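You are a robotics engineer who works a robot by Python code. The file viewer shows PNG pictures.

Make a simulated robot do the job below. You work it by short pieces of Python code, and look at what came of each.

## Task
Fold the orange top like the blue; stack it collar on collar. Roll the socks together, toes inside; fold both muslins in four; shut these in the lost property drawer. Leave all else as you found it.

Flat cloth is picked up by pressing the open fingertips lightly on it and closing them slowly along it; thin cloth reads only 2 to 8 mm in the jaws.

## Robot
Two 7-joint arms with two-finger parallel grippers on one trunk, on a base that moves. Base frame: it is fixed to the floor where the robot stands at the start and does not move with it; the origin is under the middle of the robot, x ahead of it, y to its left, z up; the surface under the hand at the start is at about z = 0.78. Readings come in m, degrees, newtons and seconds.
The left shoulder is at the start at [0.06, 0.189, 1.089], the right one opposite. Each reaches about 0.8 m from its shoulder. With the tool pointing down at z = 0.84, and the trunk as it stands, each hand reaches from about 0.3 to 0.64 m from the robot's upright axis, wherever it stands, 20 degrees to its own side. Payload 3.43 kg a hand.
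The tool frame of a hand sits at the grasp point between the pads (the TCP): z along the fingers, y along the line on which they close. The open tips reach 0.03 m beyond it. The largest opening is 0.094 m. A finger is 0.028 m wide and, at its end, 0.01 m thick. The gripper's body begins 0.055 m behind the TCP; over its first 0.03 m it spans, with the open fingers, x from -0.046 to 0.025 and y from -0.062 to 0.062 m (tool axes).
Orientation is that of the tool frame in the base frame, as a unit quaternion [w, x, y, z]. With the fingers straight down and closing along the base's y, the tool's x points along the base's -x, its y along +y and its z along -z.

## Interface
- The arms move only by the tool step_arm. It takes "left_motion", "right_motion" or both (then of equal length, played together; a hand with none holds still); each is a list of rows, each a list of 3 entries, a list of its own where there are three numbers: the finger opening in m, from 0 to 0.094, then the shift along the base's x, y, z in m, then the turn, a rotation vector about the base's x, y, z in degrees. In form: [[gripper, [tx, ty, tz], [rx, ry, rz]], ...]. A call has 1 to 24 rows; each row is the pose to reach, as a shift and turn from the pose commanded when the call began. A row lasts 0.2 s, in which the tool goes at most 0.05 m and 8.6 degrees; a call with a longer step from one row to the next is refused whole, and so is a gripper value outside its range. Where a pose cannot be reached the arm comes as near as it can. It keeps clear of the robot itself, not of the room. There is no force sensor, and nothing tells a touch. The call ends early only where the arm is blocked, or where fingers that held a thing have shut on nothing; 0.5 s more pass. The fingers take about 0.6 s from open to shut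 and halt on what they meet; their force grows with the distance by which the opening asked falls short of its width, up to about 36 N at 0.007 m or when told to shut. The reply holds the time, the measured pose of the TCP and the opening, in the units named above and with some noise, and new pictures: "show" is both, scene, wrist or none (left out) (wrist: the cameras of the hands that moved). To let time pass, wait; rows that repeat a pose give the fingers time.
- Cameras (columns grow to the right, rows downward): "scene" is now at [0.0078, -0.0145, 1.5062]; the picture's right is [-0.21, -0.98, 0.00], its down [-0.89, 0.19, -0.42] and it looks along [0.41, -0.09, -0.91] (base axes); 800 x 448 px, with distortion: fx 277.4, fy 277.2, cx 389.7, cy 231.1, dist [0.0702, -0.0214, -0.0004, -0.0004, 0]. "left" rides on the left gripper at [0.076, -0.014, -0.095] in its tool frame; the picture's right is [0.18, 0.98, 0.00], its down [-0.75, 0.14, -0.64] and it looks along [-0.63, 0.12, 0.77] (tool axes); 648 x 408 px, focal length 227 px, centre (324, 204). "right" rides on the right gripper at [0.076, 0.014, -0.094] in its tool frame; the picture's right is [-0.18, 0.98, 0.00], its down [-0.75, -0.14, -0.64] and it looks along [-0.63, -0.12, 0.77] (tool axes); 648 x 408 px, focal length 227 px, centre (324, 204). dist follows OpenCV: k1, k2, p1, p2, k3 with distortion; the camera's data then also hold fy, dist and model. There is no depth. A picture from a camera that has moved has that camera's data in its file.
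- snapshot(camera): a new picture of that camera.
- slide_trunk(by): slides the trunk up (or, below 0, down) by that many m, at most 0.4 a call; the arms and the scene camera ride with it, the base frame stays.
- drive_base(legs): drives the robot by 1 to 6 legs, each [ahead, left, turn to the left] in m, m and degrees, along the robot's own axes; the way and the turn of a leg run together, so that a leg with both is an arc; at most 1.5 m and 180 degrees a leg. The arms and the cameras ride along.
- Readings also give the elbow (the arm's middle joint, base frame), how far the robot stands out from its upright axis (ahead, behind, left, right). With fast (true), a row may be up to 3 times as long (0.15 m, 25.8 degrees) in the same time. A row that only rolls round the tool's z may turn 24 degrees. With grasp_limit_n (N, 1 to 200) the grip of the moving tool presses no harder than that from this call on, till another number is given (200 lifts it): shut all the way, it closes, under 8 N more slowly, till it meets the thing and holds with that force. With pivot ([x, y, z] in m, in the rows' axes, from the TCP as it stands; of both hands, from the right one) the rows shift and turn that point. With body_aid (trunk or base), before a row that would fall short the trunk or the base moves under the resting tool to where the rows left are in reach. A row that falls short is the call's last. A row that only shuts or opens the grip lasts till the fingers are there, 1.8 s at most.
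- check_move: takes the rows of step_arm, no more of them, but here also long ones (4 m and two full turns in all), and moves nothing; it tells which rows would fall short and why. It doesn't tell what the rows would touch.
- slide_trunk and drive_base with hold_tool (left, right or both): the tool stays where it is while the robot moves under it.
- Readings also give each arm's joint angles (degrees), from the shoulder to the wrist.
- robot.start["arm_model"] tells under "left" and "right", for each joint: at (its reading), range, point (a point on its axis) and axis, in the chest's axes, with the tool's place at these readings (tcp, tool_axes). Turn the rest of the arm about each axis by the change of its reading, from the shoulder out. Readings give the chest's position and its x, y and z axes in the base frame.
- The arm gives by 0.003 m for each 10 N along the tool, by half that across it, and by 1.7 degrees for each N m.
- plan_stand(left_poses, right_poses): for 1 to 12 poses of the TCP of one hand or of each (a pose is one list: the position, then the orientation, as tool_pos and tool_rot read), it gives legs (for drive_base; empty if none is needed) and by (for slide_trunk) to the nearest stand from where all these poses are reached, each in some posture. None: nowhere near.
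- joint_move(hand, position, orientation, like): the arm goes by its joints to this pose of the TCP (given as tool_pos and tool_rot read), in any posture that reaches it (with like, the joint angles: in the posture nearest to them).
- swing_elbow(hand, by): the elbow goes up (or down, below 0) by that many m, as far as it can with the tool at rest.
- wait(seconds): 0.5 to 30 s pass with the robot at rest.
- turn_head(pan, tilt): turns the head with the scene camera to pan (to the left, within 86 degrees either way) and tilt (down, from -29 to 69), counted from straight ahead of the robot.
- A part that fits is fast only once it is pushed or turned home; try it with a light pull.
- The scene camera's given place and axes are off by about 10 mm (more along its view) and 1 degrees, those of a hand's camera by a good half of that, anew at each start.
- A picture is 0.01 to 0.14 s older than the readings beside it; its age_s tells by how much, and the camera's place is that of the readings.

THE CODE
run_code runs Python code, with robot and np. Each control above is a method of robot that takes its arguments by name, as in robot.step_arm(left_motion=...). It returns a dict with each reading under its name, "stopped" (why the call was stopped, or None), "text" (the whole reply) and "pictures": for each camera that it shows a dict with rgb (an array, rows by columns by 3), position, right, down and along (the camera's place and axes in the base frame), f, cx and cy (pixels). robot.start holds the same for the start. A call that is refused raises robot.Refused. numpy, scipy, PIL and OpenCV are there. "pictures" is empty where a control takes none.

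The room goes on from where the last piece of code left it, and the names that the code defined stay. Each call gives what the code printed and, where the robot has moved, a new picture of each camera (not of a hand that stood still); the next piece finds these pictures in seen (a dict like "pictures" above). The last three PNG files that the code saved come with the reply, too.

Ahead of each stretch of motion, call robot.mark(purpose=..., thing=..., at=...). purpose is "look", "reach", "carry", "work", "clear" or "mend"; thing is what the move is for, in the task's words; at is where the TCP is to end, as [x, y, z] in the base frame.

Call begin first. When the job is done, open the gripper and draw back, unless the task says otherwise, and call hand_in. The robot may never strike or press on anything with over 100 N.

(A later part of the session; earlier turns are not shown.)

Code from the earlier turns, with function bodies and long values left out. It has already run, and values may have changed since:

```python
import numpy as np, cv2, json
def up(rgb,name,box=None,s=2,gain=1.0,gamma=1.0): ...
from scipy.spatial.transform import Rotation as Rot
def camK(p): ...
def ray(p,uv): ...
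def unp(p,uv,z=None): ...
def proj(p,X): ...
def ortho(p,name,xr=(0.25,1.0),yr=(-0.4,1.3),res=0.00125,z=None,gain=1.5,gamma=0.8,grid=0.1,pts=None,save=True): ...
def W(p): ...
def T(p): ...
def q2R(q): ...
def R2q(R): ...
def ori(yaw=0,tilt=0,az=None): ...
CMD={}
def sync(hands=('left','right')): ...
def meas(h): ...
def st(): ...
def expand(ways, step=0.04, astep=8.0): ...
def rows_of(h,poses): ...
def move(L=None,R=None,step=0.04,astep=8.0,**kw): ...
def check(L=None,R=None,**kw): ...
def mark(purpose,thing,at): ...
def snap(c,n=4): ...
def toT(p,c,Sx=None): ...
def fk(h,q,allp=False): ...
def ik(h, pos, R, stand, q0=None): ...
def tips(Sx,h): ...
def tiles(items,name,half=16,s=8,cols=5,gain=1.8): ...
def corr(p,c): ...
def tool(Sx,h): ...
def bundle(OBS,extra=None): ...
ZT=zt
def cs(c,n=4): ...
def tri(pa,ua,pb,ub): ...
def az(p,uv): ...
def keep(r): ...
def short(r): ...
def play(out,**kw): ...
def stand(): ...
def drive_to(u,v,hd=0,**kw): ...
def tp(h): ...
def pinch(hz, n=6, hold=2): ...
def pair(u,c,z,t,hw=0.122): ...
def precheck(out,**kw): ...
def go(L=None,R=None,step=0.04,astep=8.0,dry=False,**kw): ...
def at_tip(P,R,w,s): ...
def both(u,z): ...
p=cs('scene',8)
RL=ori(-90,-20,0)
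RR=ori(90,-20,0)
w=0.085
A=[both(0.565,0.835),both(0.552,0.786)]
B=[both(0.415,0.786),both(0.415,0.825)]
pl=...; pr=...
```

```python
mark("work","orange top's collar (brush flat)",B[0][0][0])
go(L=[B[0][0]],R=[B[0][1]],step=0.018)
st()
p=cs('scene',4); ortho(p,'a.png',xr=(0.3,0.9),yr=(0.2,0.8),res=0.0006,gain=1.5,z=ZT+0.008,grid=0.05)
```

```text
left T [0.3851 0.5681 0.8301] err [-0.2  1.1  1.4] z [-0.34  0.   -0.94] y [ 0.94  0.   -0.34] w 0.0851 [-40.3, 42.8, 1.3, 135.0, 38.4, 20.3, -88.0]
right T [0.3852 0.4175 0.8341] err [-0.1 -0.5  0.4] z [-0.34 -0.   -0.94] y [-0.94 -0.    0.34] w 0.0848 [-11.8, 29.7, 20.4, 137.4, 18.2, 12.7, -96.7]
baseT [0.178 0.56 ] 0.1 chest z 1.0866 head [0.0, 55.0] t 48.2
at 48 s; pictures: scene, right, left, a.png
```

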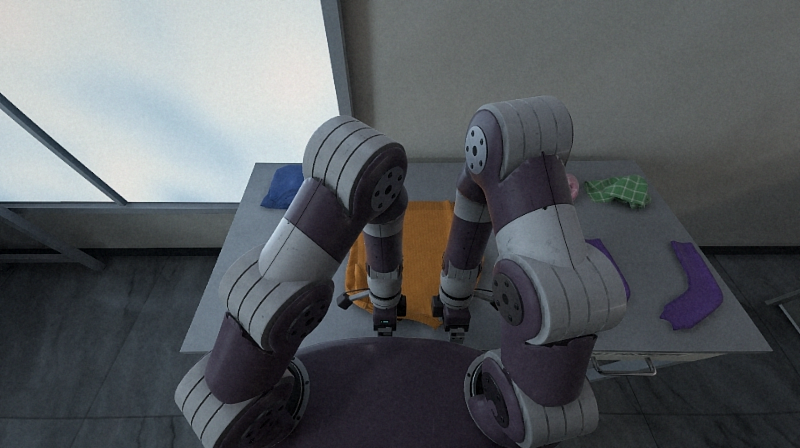

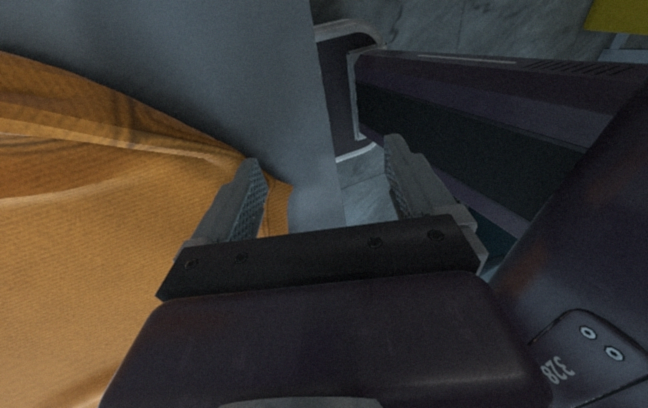

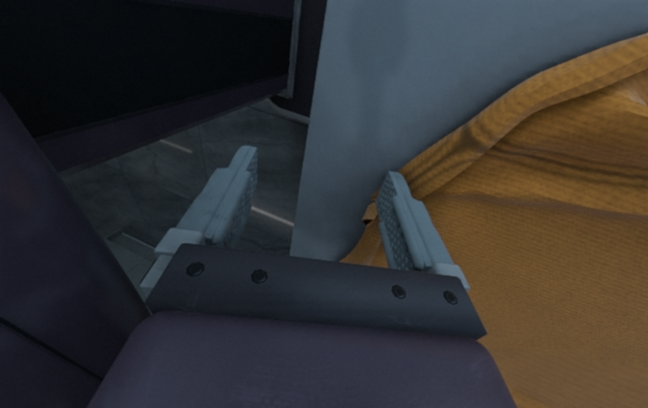

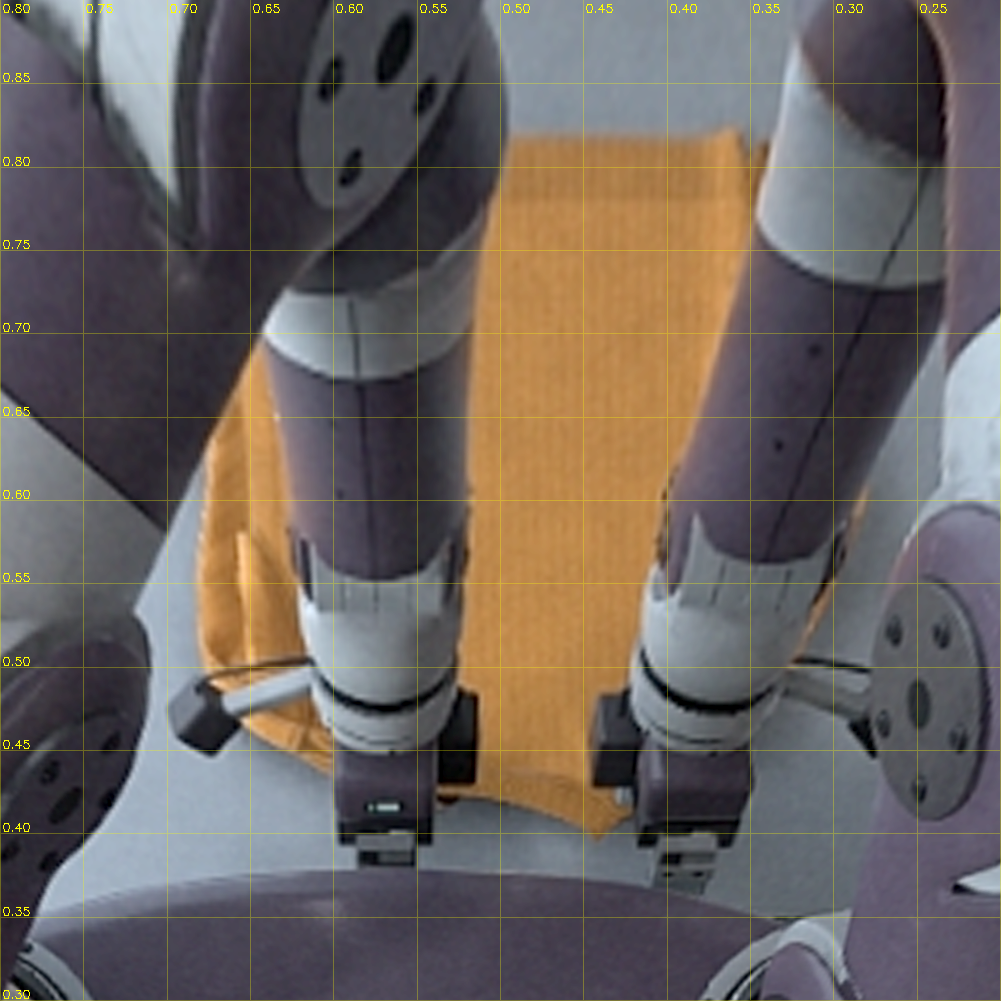

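```python
L=[(CMD['left'][0]+[0.005,0,0.04],),([0.45,0.63,0.88],ori(-45,-8,0),0.06),([0.50,0.66,0.865],ori(0,0),0.056)]
Rr=[(CMD['right'][0]+[0.005,0,0.04],),([0.58,0.47,0.90],ori(45,0,0),0.06),([0.735,0.655,0.865],ori(0,10),0.05)]
L2=[([0.50,0.66,0.81],),([0.50,0.62,0.86],ori(0,8,90)),([0.50,0.535,0.83],ori(0,15,90)),([0.50,0.47,0.83],)]
R2=[([0.74,0.655,0.815],),([0.74,0.62,0.865],Rot.from_euler('x',8,degrees=True)*ori(0,10)),([0.74,0.535,0.835],Rot.from_euler('x',25,degrees=True)*ori(0,10)),([0.74,0.47,0.835],)]
go(L=L+L2,R=Rr+R2,dry=True)
mark("reach","orange top's left side",[0.50,0.66,0.81])
go(L=L,R=Rr)
st()
pr=cs('right'); pl=cs('left'); p=cs('scene')
ortho(p,'a.png',xr=(0.3,0.9),yr=(0.2,0.8),res=0.0007,gain=1.5,z=ZT+0.008,grid=0.05)
ortho(pl,'b.png',xr=(0.40,0.70),yr=(0.45,0.75),res=0.0004,z=ZT+.01,grid=0.02,gain=1.6,pts=tp('left'))
ortho(pr,'c.png',xr=(0.62,0.88),yr=(0.5,0.76),res=0.0004,z=ZT+.012,grid=0.02,gain=1.4,pts=tp('right'))
```

```text
CHECK(25 rows): left hand would fall short: row 2 (row 2: the arm would meet the robot's body; short by 0.004 m and 0.0 degrees; no clear posture reaches the last pose from here; it does with the base -0.1 m ahead and 0.0 to the left; it does with the tool turned by [-30.0, 2.0, 0.0] degrees about the base axes; with body_aid the robot looks for a place from which the rows are in reach)
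right hand would fall short: row 2 (row 2: the arm would meet the robot's body; short by 0.018 m and 0.0 degrees; another posture of the arm reaches the last pose; with body_aid the robot looks for a place from which the rows are in reach)
not ok
CHECK(16 rows): left hand would fall short: row 2 (row 2: the arm would meet the robot's body; short by 0.004 m and 0.0 degrees; another posture of the arm reaches the last pose; with body_aid the robot looks for a place from which the rows are in reach)
right hand would fall short: row 2 (row 2: the arm would meet the robot's body; short by 0.018 m and 0.0 degrees; no clear posture reaches the last pose from here; it does with the base 0.0 m ahead and 0.1 to the left; it does with the tool turned by [29.0, -2.0, 5.0] degrees about the base axes; with body_aid the robot looks for a place from which the rows are in reach)
Traceback (most recent call last):
  File "code28", line 8, in <module>
    go(L=L,R=Rr)
    ~~^^^^^^^^^^
  File "code23", line 16, in go
    if not ok: raise RuntimeError('not run')
               ^^^^^^^^^^^^^^^^^^^^^^^^^^^^^
RuntimeError: not run
at 48 s; pictures: scene
```

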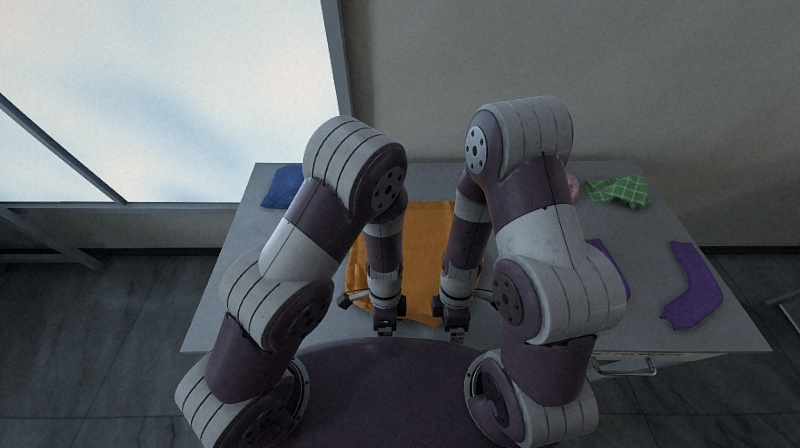

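```python
L=[(CMD['left'][0]+[0.005,0,0.035],),([0.435,0.585,0.875],ori(-88,-14,0),0.07),([0.48,0.63,0.88],ori(-45,-5,0),0.06),([0.50,0.66,0.865],ori(0,0),0.056)]
Rr=[(CMD['right'][0]+[0.005,0,0.035],),([0.44,0.42,0.88],ori(88,-14,0),0.07),([0.60,0.47,0.89],ori(45,0,0),0.06),([0.735,0.655,0.865],ori(0,10),0.05)]
if go(L=L,R=Rr,dry=True):
    go(L=L+L2,R=Rr+R2,dry=True)
    mark("reach","orange top's left side",[0.50,0.66,0.81])
    go(L=L,R=Rr)
    st()
    pr=cs('right'); pl=cs('left'); p=cs('scene')
    ortho(p,'a.png',xr=(0.3,0.9),yr=(0.2,0.8),res=0.0007,gain=1.5,z=ZT+0.008,grid=0.05)
    ortho(pl,'b.png',xr=(0.40,0.70),yr=(0.45,0.75),res=0.0004,z=ZT+.01,grid=0.02,gain=1.6,pts=tp('left'))
    ortho(pr,'c.png',xr=(0.62,0.88),yr=(0.5,0.76),res=0.0004,z=ZT+.012,grid=0.02,gain=1.4,pts=tp('right'))
```

```text
CHECK(15 rows): right hand would fall short: row 1 (row 1: the arm would meet the robot's body; short by 0.012 m and 0.0 degrees; no clear posture reaches the last pose from here; it does with the base 0.0 m ahead and 0.1 to the left; it does with the tool turned by [29.0, -2.0, 5.0] degrees about the base axes; with body_aid the robot looks for a place from which the rows are in reach)
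not ok
at 48 s; pictures: scene
```

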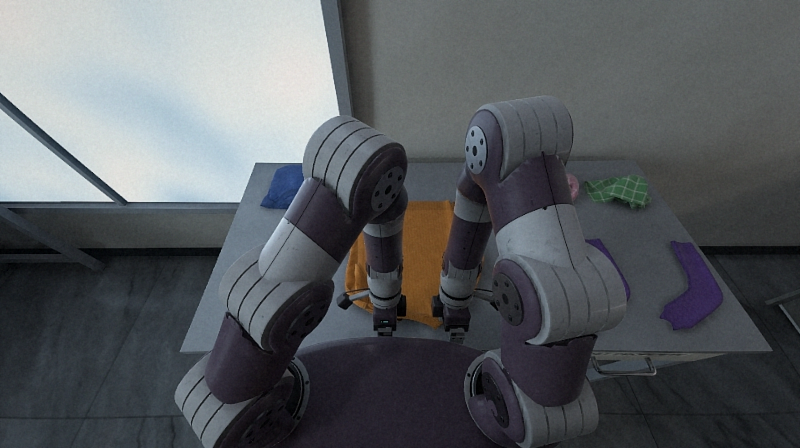

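```python
L[0]=(CMD['left'][0]+[0.018,0,0.024],); Rr[0]=(CMD['right'][0]+[0.018,0,0.024],)
L[1]=([0.445,0.585,0.872],ori(-88,-16,0),0.07); Rr[1]=([0.45,0.42,0.877],ori(88,-16,0),0.07)
if go(L=L,R=Rr,dry=True):
    go(L=L+L2,R=Rr+R2,dry=True)
    mark("reach","orange top's left side",[0.50,0.66,0.81])
    go(L=L,R=Rr)
    st()
    pr=cs('right'); pl=cs('left'); p=cs('scene')
    ortho(p,'a.png',xr=(0.3,0.9),yr=(0.2,0.8),res=0.0007,gain=1.5,z=ZT+0.008,grid=0.05)
    ortho(pl,'b.png',xr=(0.40,0.70),yr=(0.45,0.75),res=0.0004,z=ZT+.01,grid=0.02,gain=1.6,pts=tp('left'))
    ortho(pr,'c.png',xr=(0.62,0.88),yr=(0.5,0.76),res=0.0004,z=ZT+.012,grid=0.02,gain=1.4,pts=tp('right'))
```

```text
ok
ok
left T [0.5002 0.661  0.866 ] err [0.2 1.  1. ] z [-0.  0. -1.] y [-0.01  1.    0.  ] w 0.057 [-19.2, 33.4, -0.7, 138.9, -0.8, 8.5, 20.2]
right T [0.7349 0.6558 0.8653] err [-0.1  0.8  0.3] z [ 0.17  0.01 -0.99] y [-0.01  1.    0.  ] w 0.0497 [-31.4, 66.0, -5.7, 65.9, -6.9, 45.4, 35.5]
baseT [0.178 0.56 ] 0.2 chest z 1.0866 head [0.0, 55.0] t 52.4
at 52 s; pictures: scene, right, left, a.png, b.png, c.png
```

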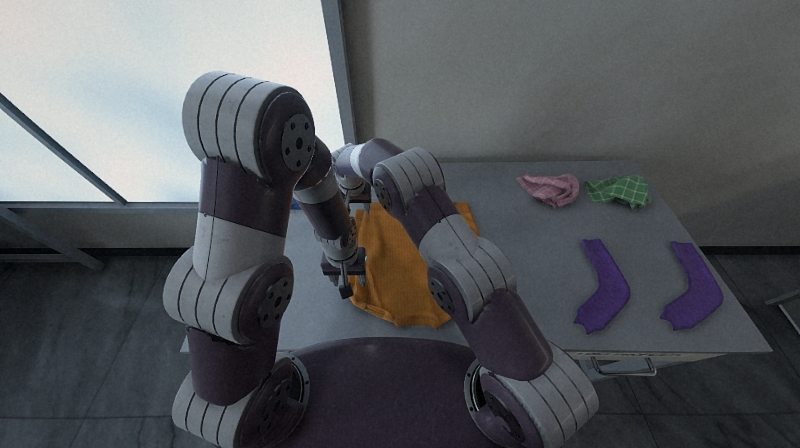

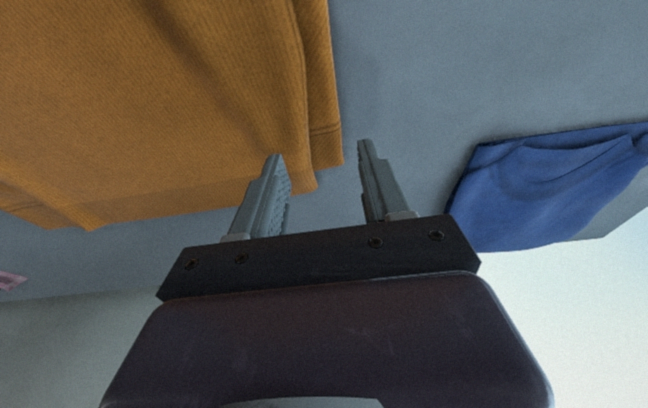

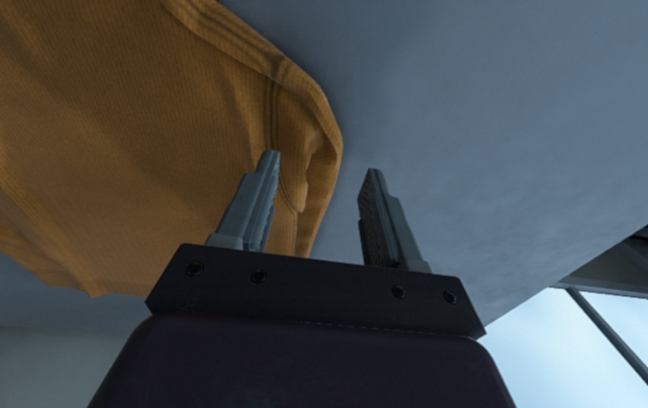

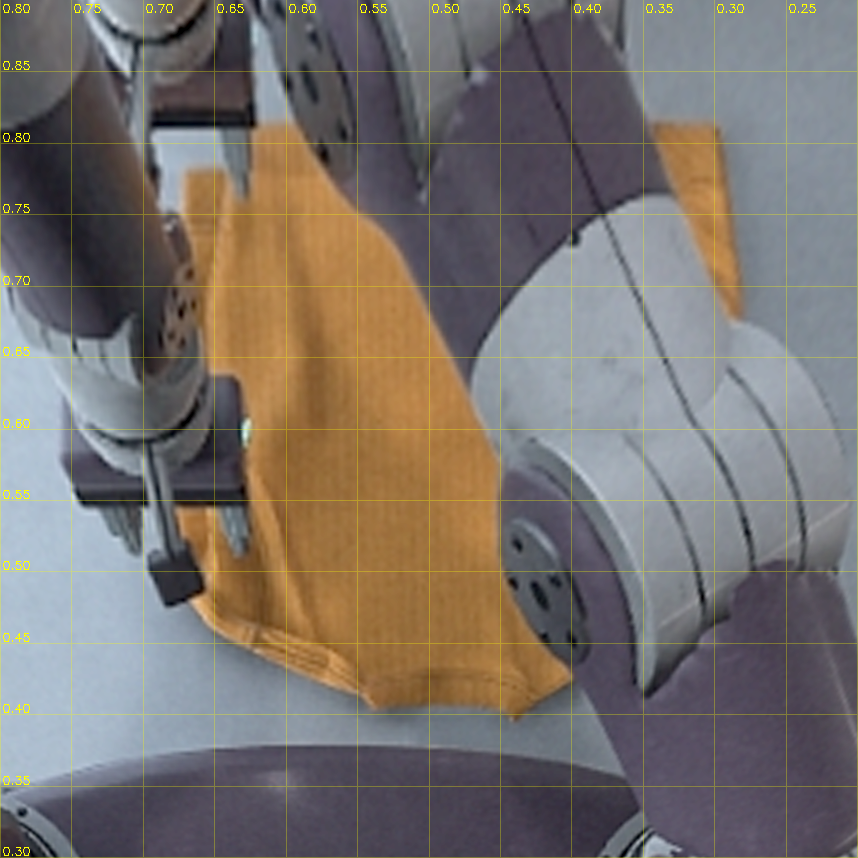

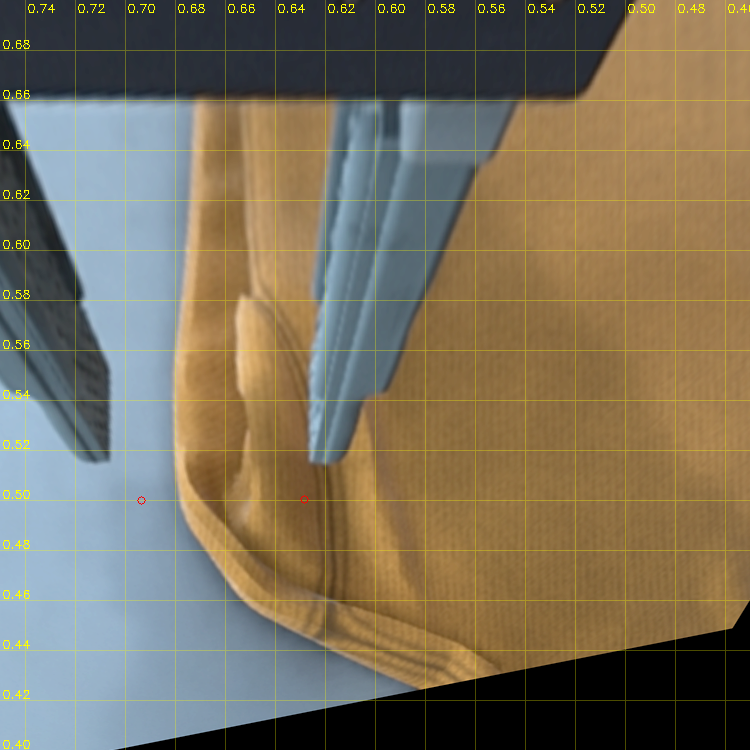

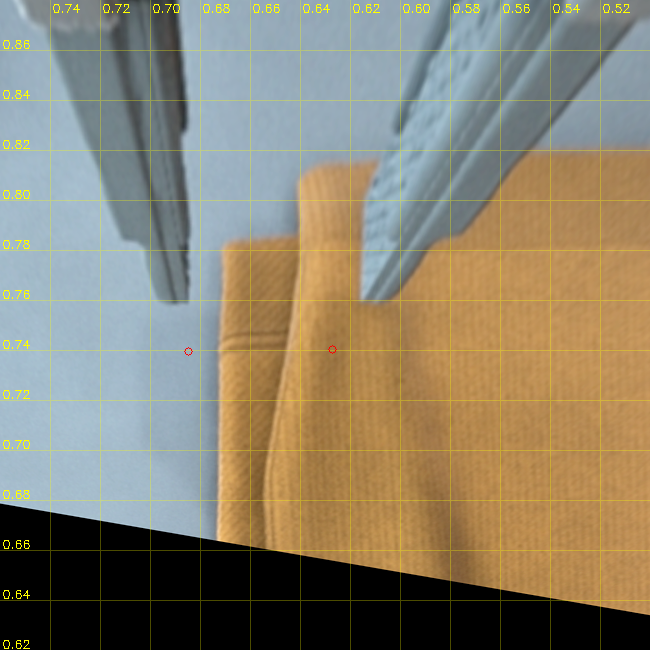

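```python
def rx(a): return Rot.from_euler('x',a,degrees=True)
mark("reach","orange top's left side",[0.495,0.66,0.81])
go(L=[([0.495,0.661,0.83],rx(-4)*ori(0,0),0.056),([0.495,0.661,0.809],)],R=[([0.755,0.653,0.835],rx(-4)*ori(0,9),0.05),([0.755,0.653,0.814],)],step=[0.03,0.011])
st()
```

```text
left T [0.4952 0.6608 0.8106] err [ 0.2 -0.2  1.6] z [ 0.   -0.06 -1.  ] y [-0.    1.   -0.06] w 0.057 [-16.9, 20.7, 40.1, 114.9, 47.6, 4.5, -30.5]
right T [0.7548 0.6533 0.8173] err [-0.2  0.3  3.3] z [ 0.15 -0.06 -0.99] y [-0.01  1.   -0.07] w 0.0497 [-31.2, 79.5, -7.8, 50.1, -9.8, 52.9, 36.1]
baseT [0.178 0.56 ] 0.1 chest z 1.0869 head [0.0, 55.0] t 53.6
at 54 s; pictures: scene, right, left
```

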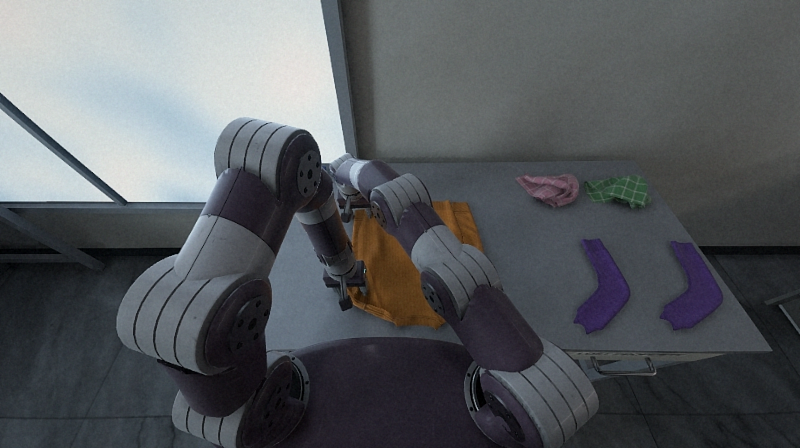

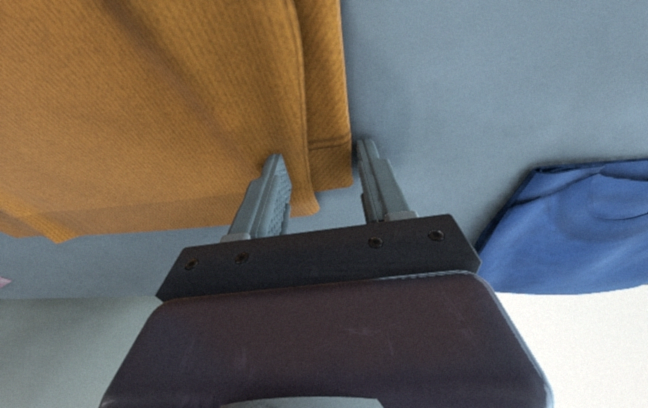

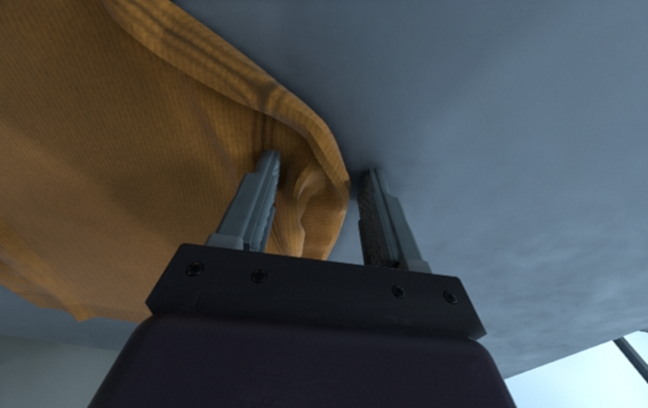

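```python
def pinch(hs,n=6,dz={},rest=0.008):
    # hs: {hand: s}; s = -1/+1: that finger (along tool y) stays where it is; 0: both move
    out={}
    for h,s in hs.items():
        p,R,g=CMD[h]; y=R.apply([0,1,0]); y[2]=0; d=np.array([0,0,dz.get(h,0.0)])
        o=[]
        for j in range(1,n+1):
            gj=g+(0.014-g)*j/n
            o.append([p+s*y*(g-gj)/2+d*j/n+[0,0,0.00002*j],R,gj])
        o.append([p+s*y*(g-rest)/2+d,R,0.0]); o.append(list(o[-1]))
        out[h]=o
    return play(out)
pinch({'left':-1,'right':-1},dz={'left':-0.001,'right':0.0})
st()
```

```text
left T [0.4949 0.6374 0.8104] err [-0.1  0.3  2.4] z [ 0.   -0.07 -1.  ] y [-0.01  1.   -0.07] w 0.0046 [-21.3, 23.1, 37.0, 115.1, 48.6, 4.9, -26.7]
right T [0.7555 0.6329 0.818 ] err [0.5 0.9 4. ] z [ 0.16 -0.07 -0.99] y [-0.    1.   -0.07] w 0.0046 [-29.4, 75.7, -6.0, 55.6, -10.2, 49.1, 35.2]
baseT [0.178 0.56 ] 0.1 chest z 1.0868 head [0.0, 55.0] t 55.6
at 56 s; pictures: scene, right, left
```

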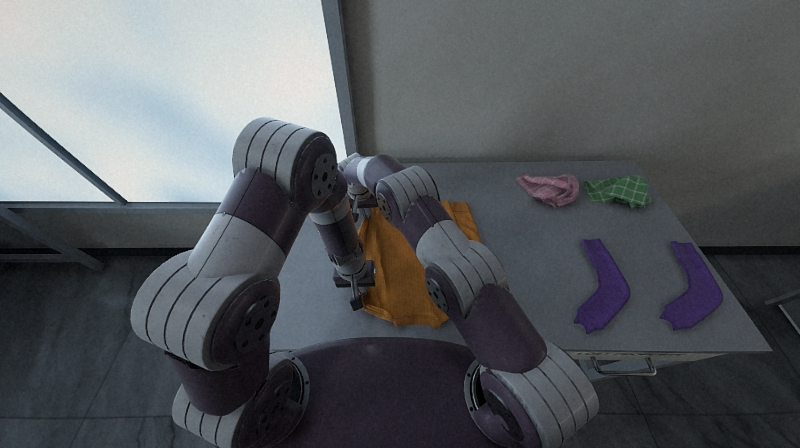

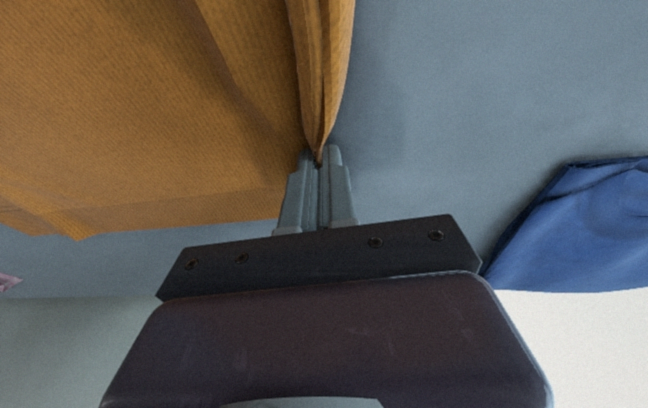

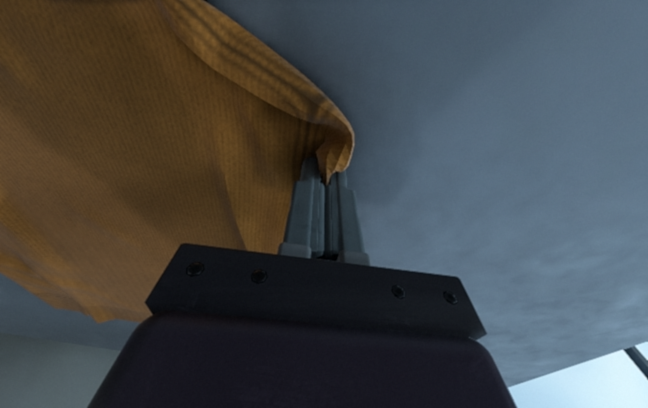

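```python
def tipw(P,R,g=None): return (np.array(P,float)-R.apply([0,0,0.03]),R,g)
arc=[(0.628,0.808,0),(0.595,0.832,8),(0.56,0.822,18),(0.535,0.800,26)]
L=[tipw([0.495,v,z],rx(a*0.7)*ori(0,0)) for v,z,a in arc]
Rr=[tipw([0.76,v-0.002,z+0.005],rx(a*1.3)*ori(0,9)) for v,z,a in arc]
mark("work","orange top (fold the left side in)",L[-1][0])
go(L=L,R=Rr,step=0.018)
st()
pr=cs('right'); pl=cs('left'); p=cs('scene')
ortho(p,'a.png',xr=(0.3,0.9),yr=(0.2,0.8),res=0.0007,gain=1.5,z=ZT+0.008,grid=0.05)
ortho(pl,'b.png',xr=(0.40,0.70),yr=(0.42,0.72),res=0.0004,z=ZT+.01,grid=0.02,gain=1.6,pts=tp('left'))
ortho(pr,'c.png',xr=(0.62,0.88),yr=(0.42,0.72),res=0.0004,z=ZT+.012,grid=0.02,gain=1.4,pts=tp('right'))
```

```text
left T [0.4944 0.5252 0.8294] err [-0.6 -0.5  0.9] z [-0.    0.31 -0.95] y [-0.    0.95  0.31] w 0.0046 [-48.6, 56.3, -14.1, 118.7, -21.1, 34.8, 67.9]
right T [0.7553 0.5169 0.8308] err [-0.   0.4  1.2] z [ 0.16  0.55 -0.82] y [-0.01  0.83  0.56] w 0.0043 [-3.7, 59.1, 8.3, 76.5, 58.9, 39.1, -42.0]
baseT [0.178 0.56 ] 0.1 chest z 1.0867 head [0.0, 55.0] t 59.1
at 59 s; pictures: scene, right, left, a.png, b.png, c.png
```

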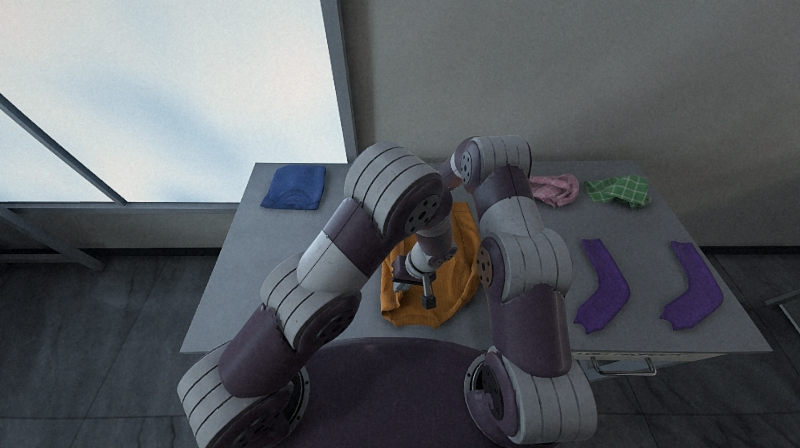

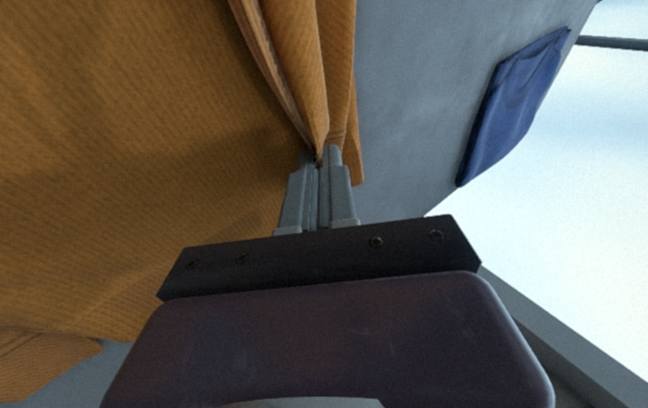

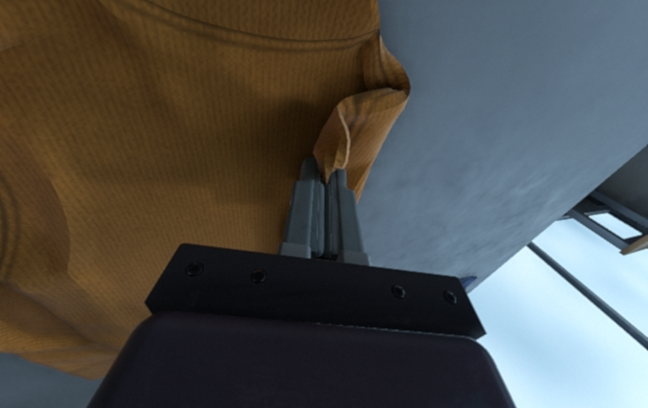

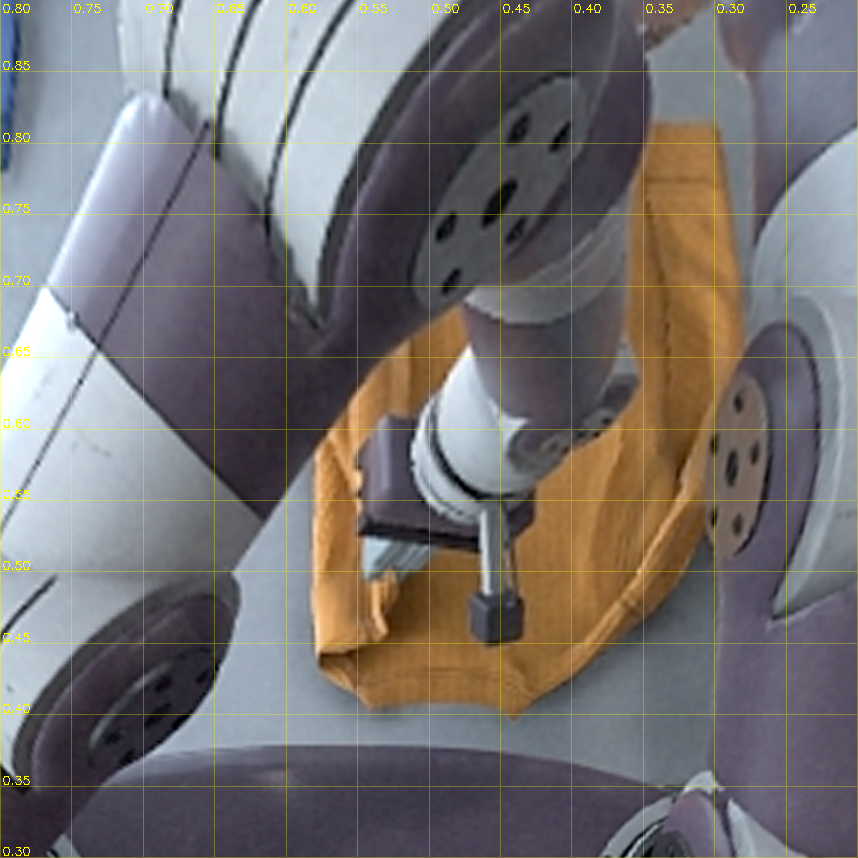

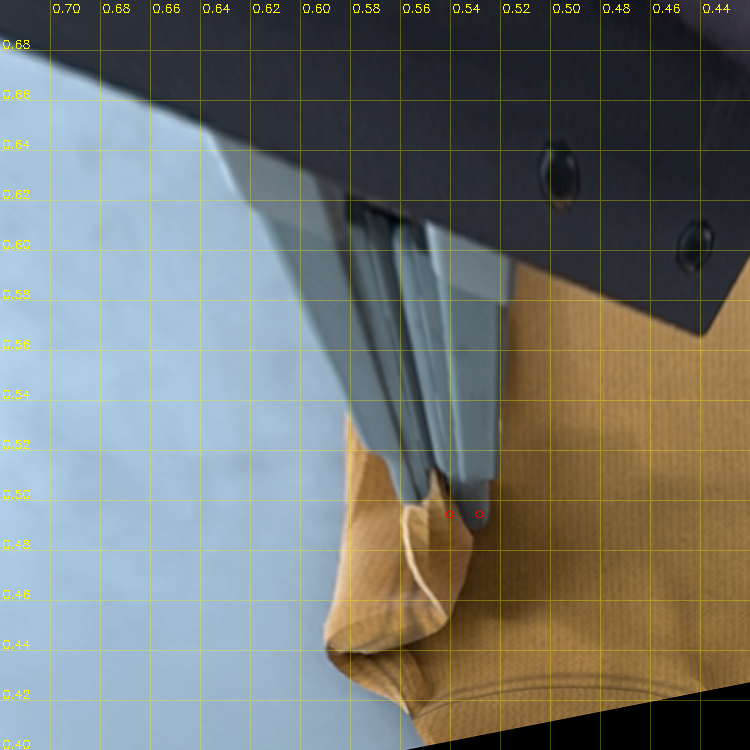

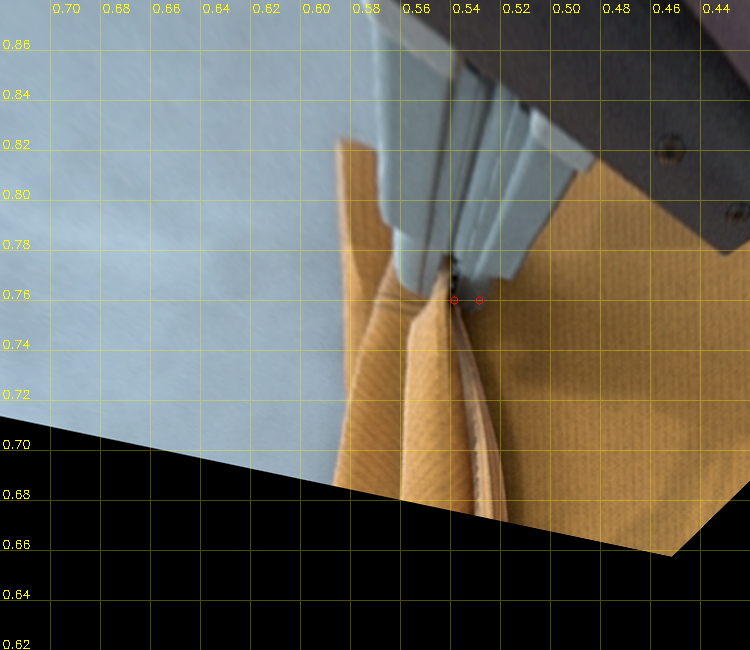

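```python
def fw(P,R,w,s): return (at_tip(P,R,w,s),R,w)
RLn=rx(14)*ori(0,0); RRn=rx(22)*ori(0,9)
L=[fw([0.495,0.536,0.804],RLn,0.03,1),fw([0.495,0.508,0.804],rx(8)*ori(0,0),0.03,1),fw([0.495,0.505,0.85],rx(4)*ori(0,0),0.03,1),([0.50,0.60,0.90],ori(0,0),0.05)]
Rr=[fw([0.76,0.534,0.811],RRn,0.03,1),fw([0.76,0.503,0.809],rx(15)*ori(0,9),0.03,1),fw([0.76,0.495,0.855],rx(10)*ori(0,9),0.03,1),([0.68,0.38,0.90],ori(0,5),0.05)]
mark("clear","orange top",L[-1][0])
go(L=L,R=Rr,step=[0.01,0.012,0.03,0.04])
st()
pr=cs('right'); pl=cs('left'); p=cs('scene')
ortho(p,'a.png',xr=(0.3,0.9),yr=(0.2,0.8),res=0.0007,gain=1.5,z=ZT+0.012,grid=0.05)
ortho(pl,'b.png',xr=(0.40,0.88),yr=(0.28,0.72),res=0.0006,z=ZT+.012,grid=0.05,gain=1.6)
ortho(pr,'c.png',xr=(0.55,0.88),yr=(0.25,0.65),res=0.0005,z=ZT+.012,grid=0.02,gain=1.4)
```

```text
left T [0.5001 0.5991 0.9007] err [ 0.1 -0.9  0.7] z [-0.  0. -1.] y [-0.  1.  0.] w 0.0497 [-30.2, 34.0, -11.3, 138.7, -0.3, 18.6, 30.6]
right T [0.6798 0.3801 0.9006] err [-0.2  0.1  0.6] z [ 0.09  0.   -1.  ] y [-0.  1.  0.] w 0.0502 [-0.9, 37.8, 6.2, 99.3, 0.2, 31.6, 0.8]
baseT [0.178 0.56 ] 0.1 chest z 1.0867 head [0.0, 55.0] t 61.9
at 62 s; pictures: scene, right, left, a.png, b.png, c.png
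```

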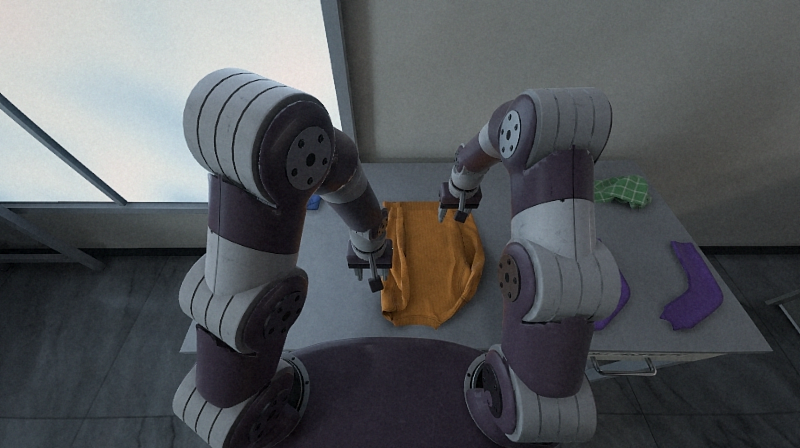

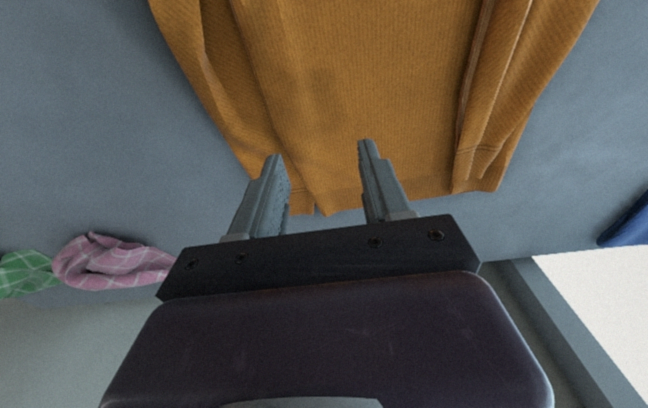

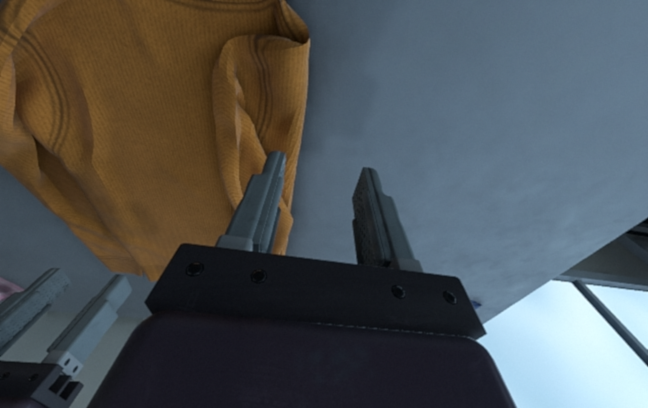

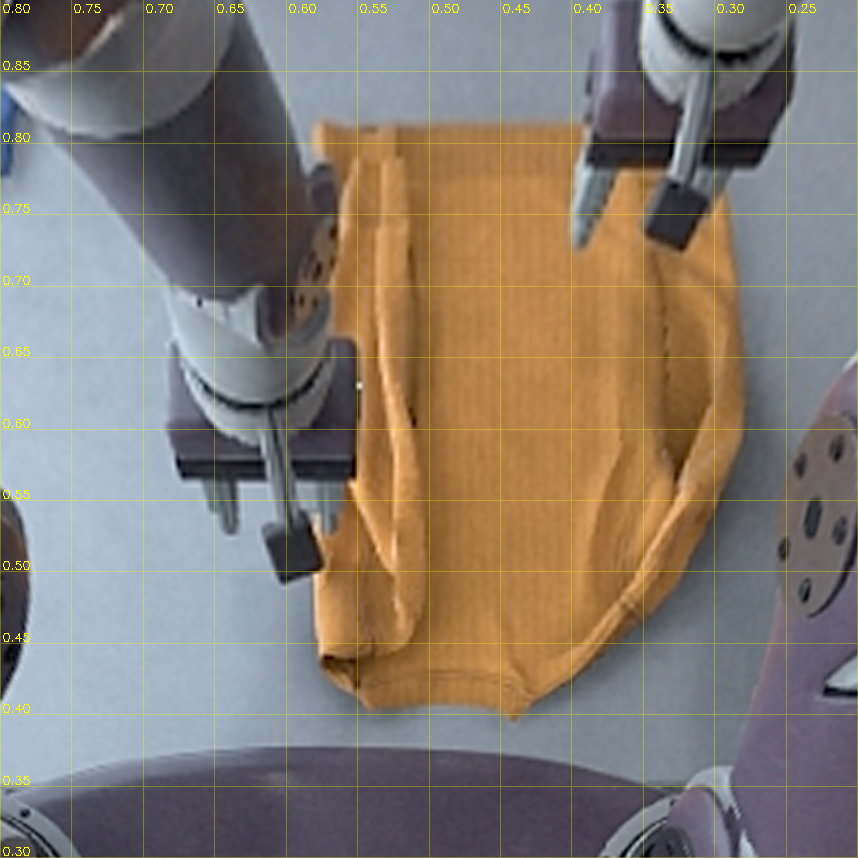

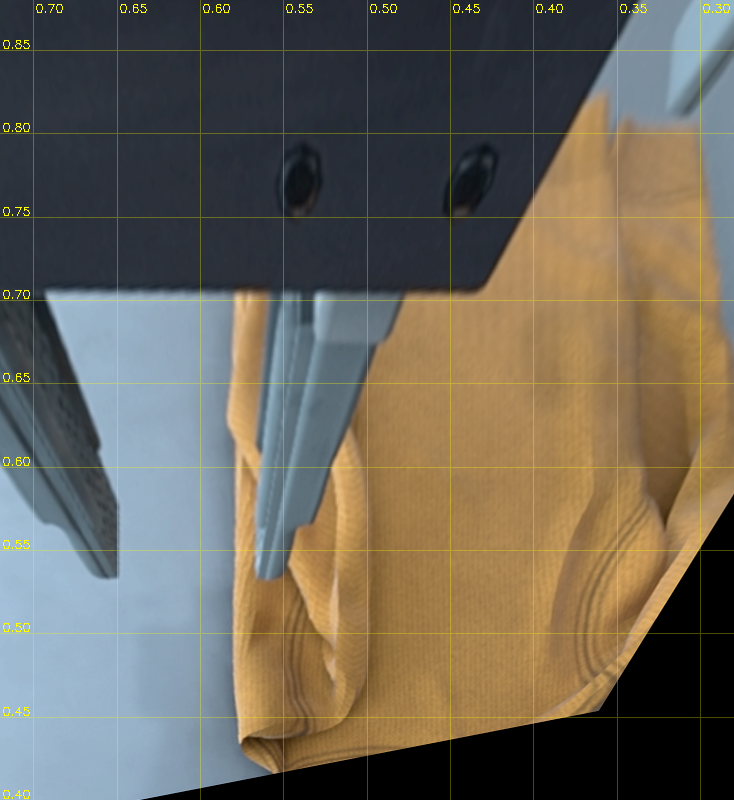

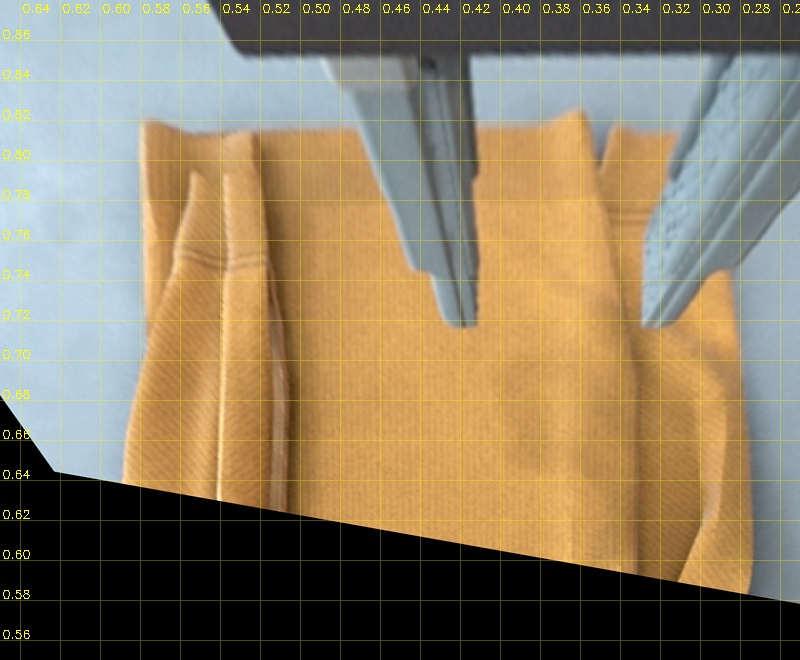

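```python
mark("reach","orange top's right side",[0.52,0.326,0.815])
drive_to(0.178,0.424)
L=[([0.60,0.47,0.90],ori(0,3),0.06),([0.73,0.323,0.865],ori(0,9),0.073)]
Rr=[([0.54,0.28,0.89],ori(0,0),0.055),([0.52,0.326,0.865],ori(0,0),0.056)]
go(L=L,R=Rr)
st()
pr=cs('right'); pl=cs('left'); p=cs('scene')
ortho(pr,'b.png',xr=(0.40,0.70),yr=(0.22,0.52),res=0.0004,z=ZT+.015,grid=0.02,gain=1.4,pts=tp('right'))
ortho(pl,'c.png',xr=(0.62,0.88),yr=(0.22,0.48),res=0.0004,z=ZT+.006,grid=0.02,gain=1.6,pts=tp('left'))
```

```text
left T [0.7301 0.3239 0.8645] err [ 0.1  0.9 -0.5] z [ 0.16 -0.01 -0.99] y [-0.    1.   -0.01] w 0.0737 [-32.2, 72.9, -18.2, 70.8, -6.3, 46.8, 36.6]
right T [0.5198 0.3265 0.8653] err [-0.2  0.5  0.3] z [ 0.  0. -1.] y [0. 1. 0.] w 0.0564 [-17.7, 24.0, 18.2, 124.3, -0.3, 13.2, 18.0]
baseT [0.175 0.427] -0.4 chest z 1.0867 head [0.0, 55.0] t 66.3
at 66 s; pictures: scene, right, left, b.png, c.png
```

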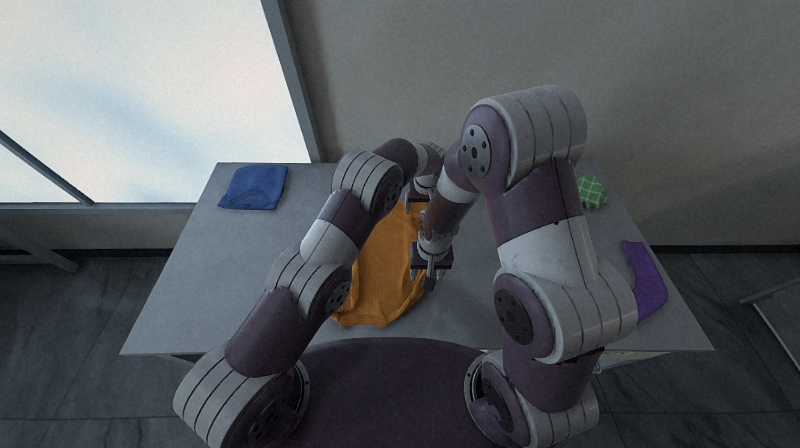

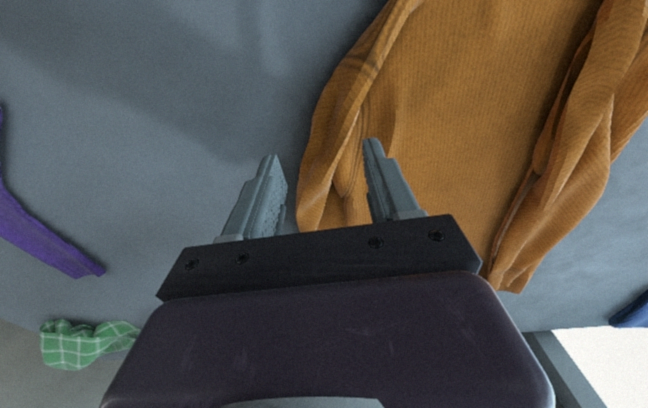

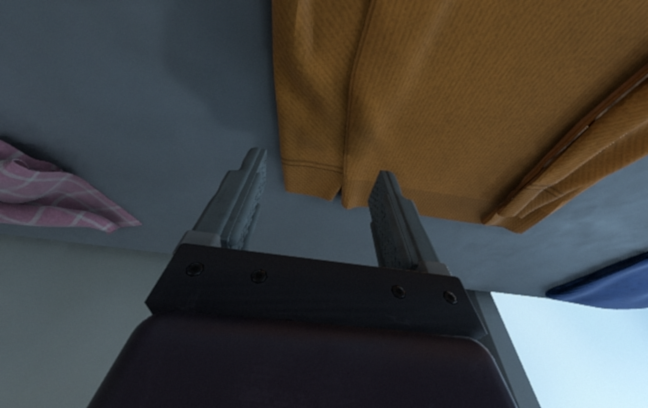

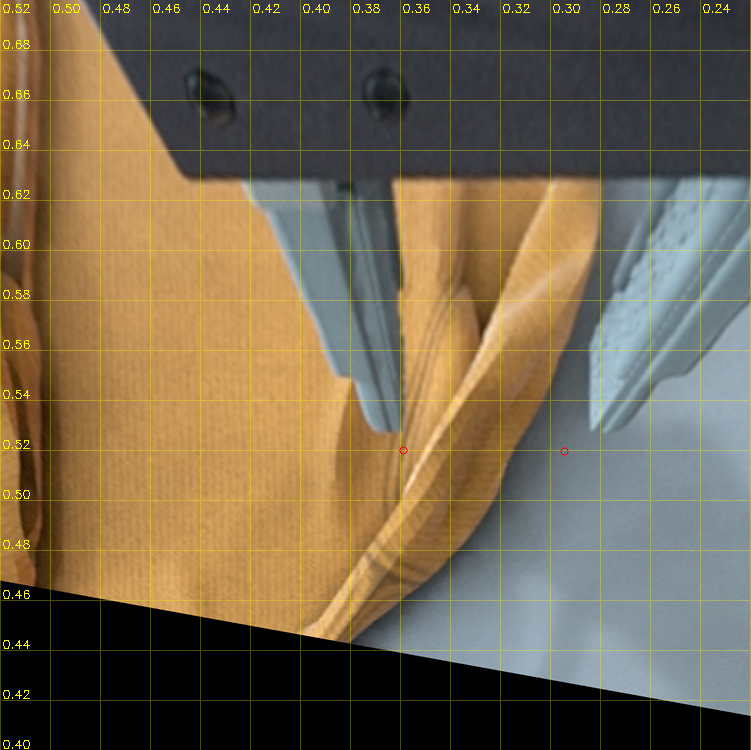

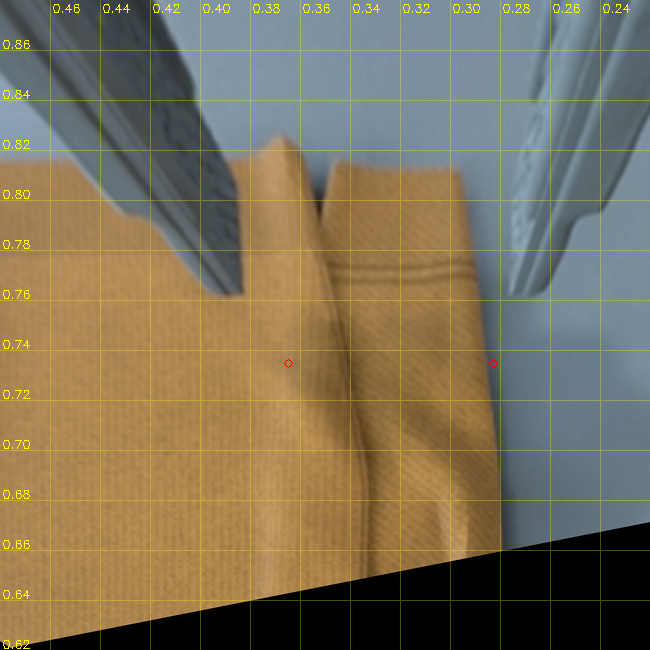

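```python
def press(want=0.0022,tol=0.0012,hands=('left','right'),maxit=3):
    # adjusts the commanded height until each hand presses by about 'want'
    for it in range(maxit):
        mv={}
        for h in hands:
            e=meas(h)[2]-CMD[h][0][2]
            if e<want-tol+0.0002: mv[h]=[(CMD[h][0]+[0,0,-(0.003 if e<0.0007 else want-e)],)]
            elif e>want+0.0025: mv[h]=[(CMD[h][0]+[0,0,e-want],)]
        if not mv: break
        play(expand(mv))
    print('press',{h:(round(meas(h)[2],4),round((meas(h)[2]-CMD[h][0][2])*1000,1)) for h in hands})
mark("reach","orange top's right side",[0.525,0.328,0.815])
go(L=[([0.742,0.318,0.83],rx(3)*ori(0,9),0.078),([0.742,0.318,0.809],)],R=[([0.525,0.327,0.835],rx(4)*ori(0,0),0.06),([0.525,0.327,0.813],)],step=[0.03,0.011])
press()
pinch({'left':1,'right':1},n=7,dz={'left':-0.0005,'right':-0.0005})
st()
```

```text
press {'left': (np.float64(0.8105), np.float64(1.5)), 'right': (np.float64(0.8142), np.float64(1.2))}
left T [0.7429 0.3534 0.8111] err [0.9 0.4 2.6] z [ 0.16  0.05 -0.99] y [-0.    1.    0.05] w 0.0076 [-29.9, 78.3, -15.2, 66.6, -10.2, 43.9, 36.8]
right T [0.5243 0.3536 0.8136] err [-0.7  0.7  1.1] z [ 0.    0.07 -1.  ] y [-0.    1.    0.07] w 0.0067 [-19.8, 29.1, 28.6, 114.1, 28.5, 7.7, -8.6]
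baseT [0.175 0.427] -0.4 chest z 1.0867 head [0.0, 55.0] t 69.6
at 70 s; pictures: scene, right, left
```

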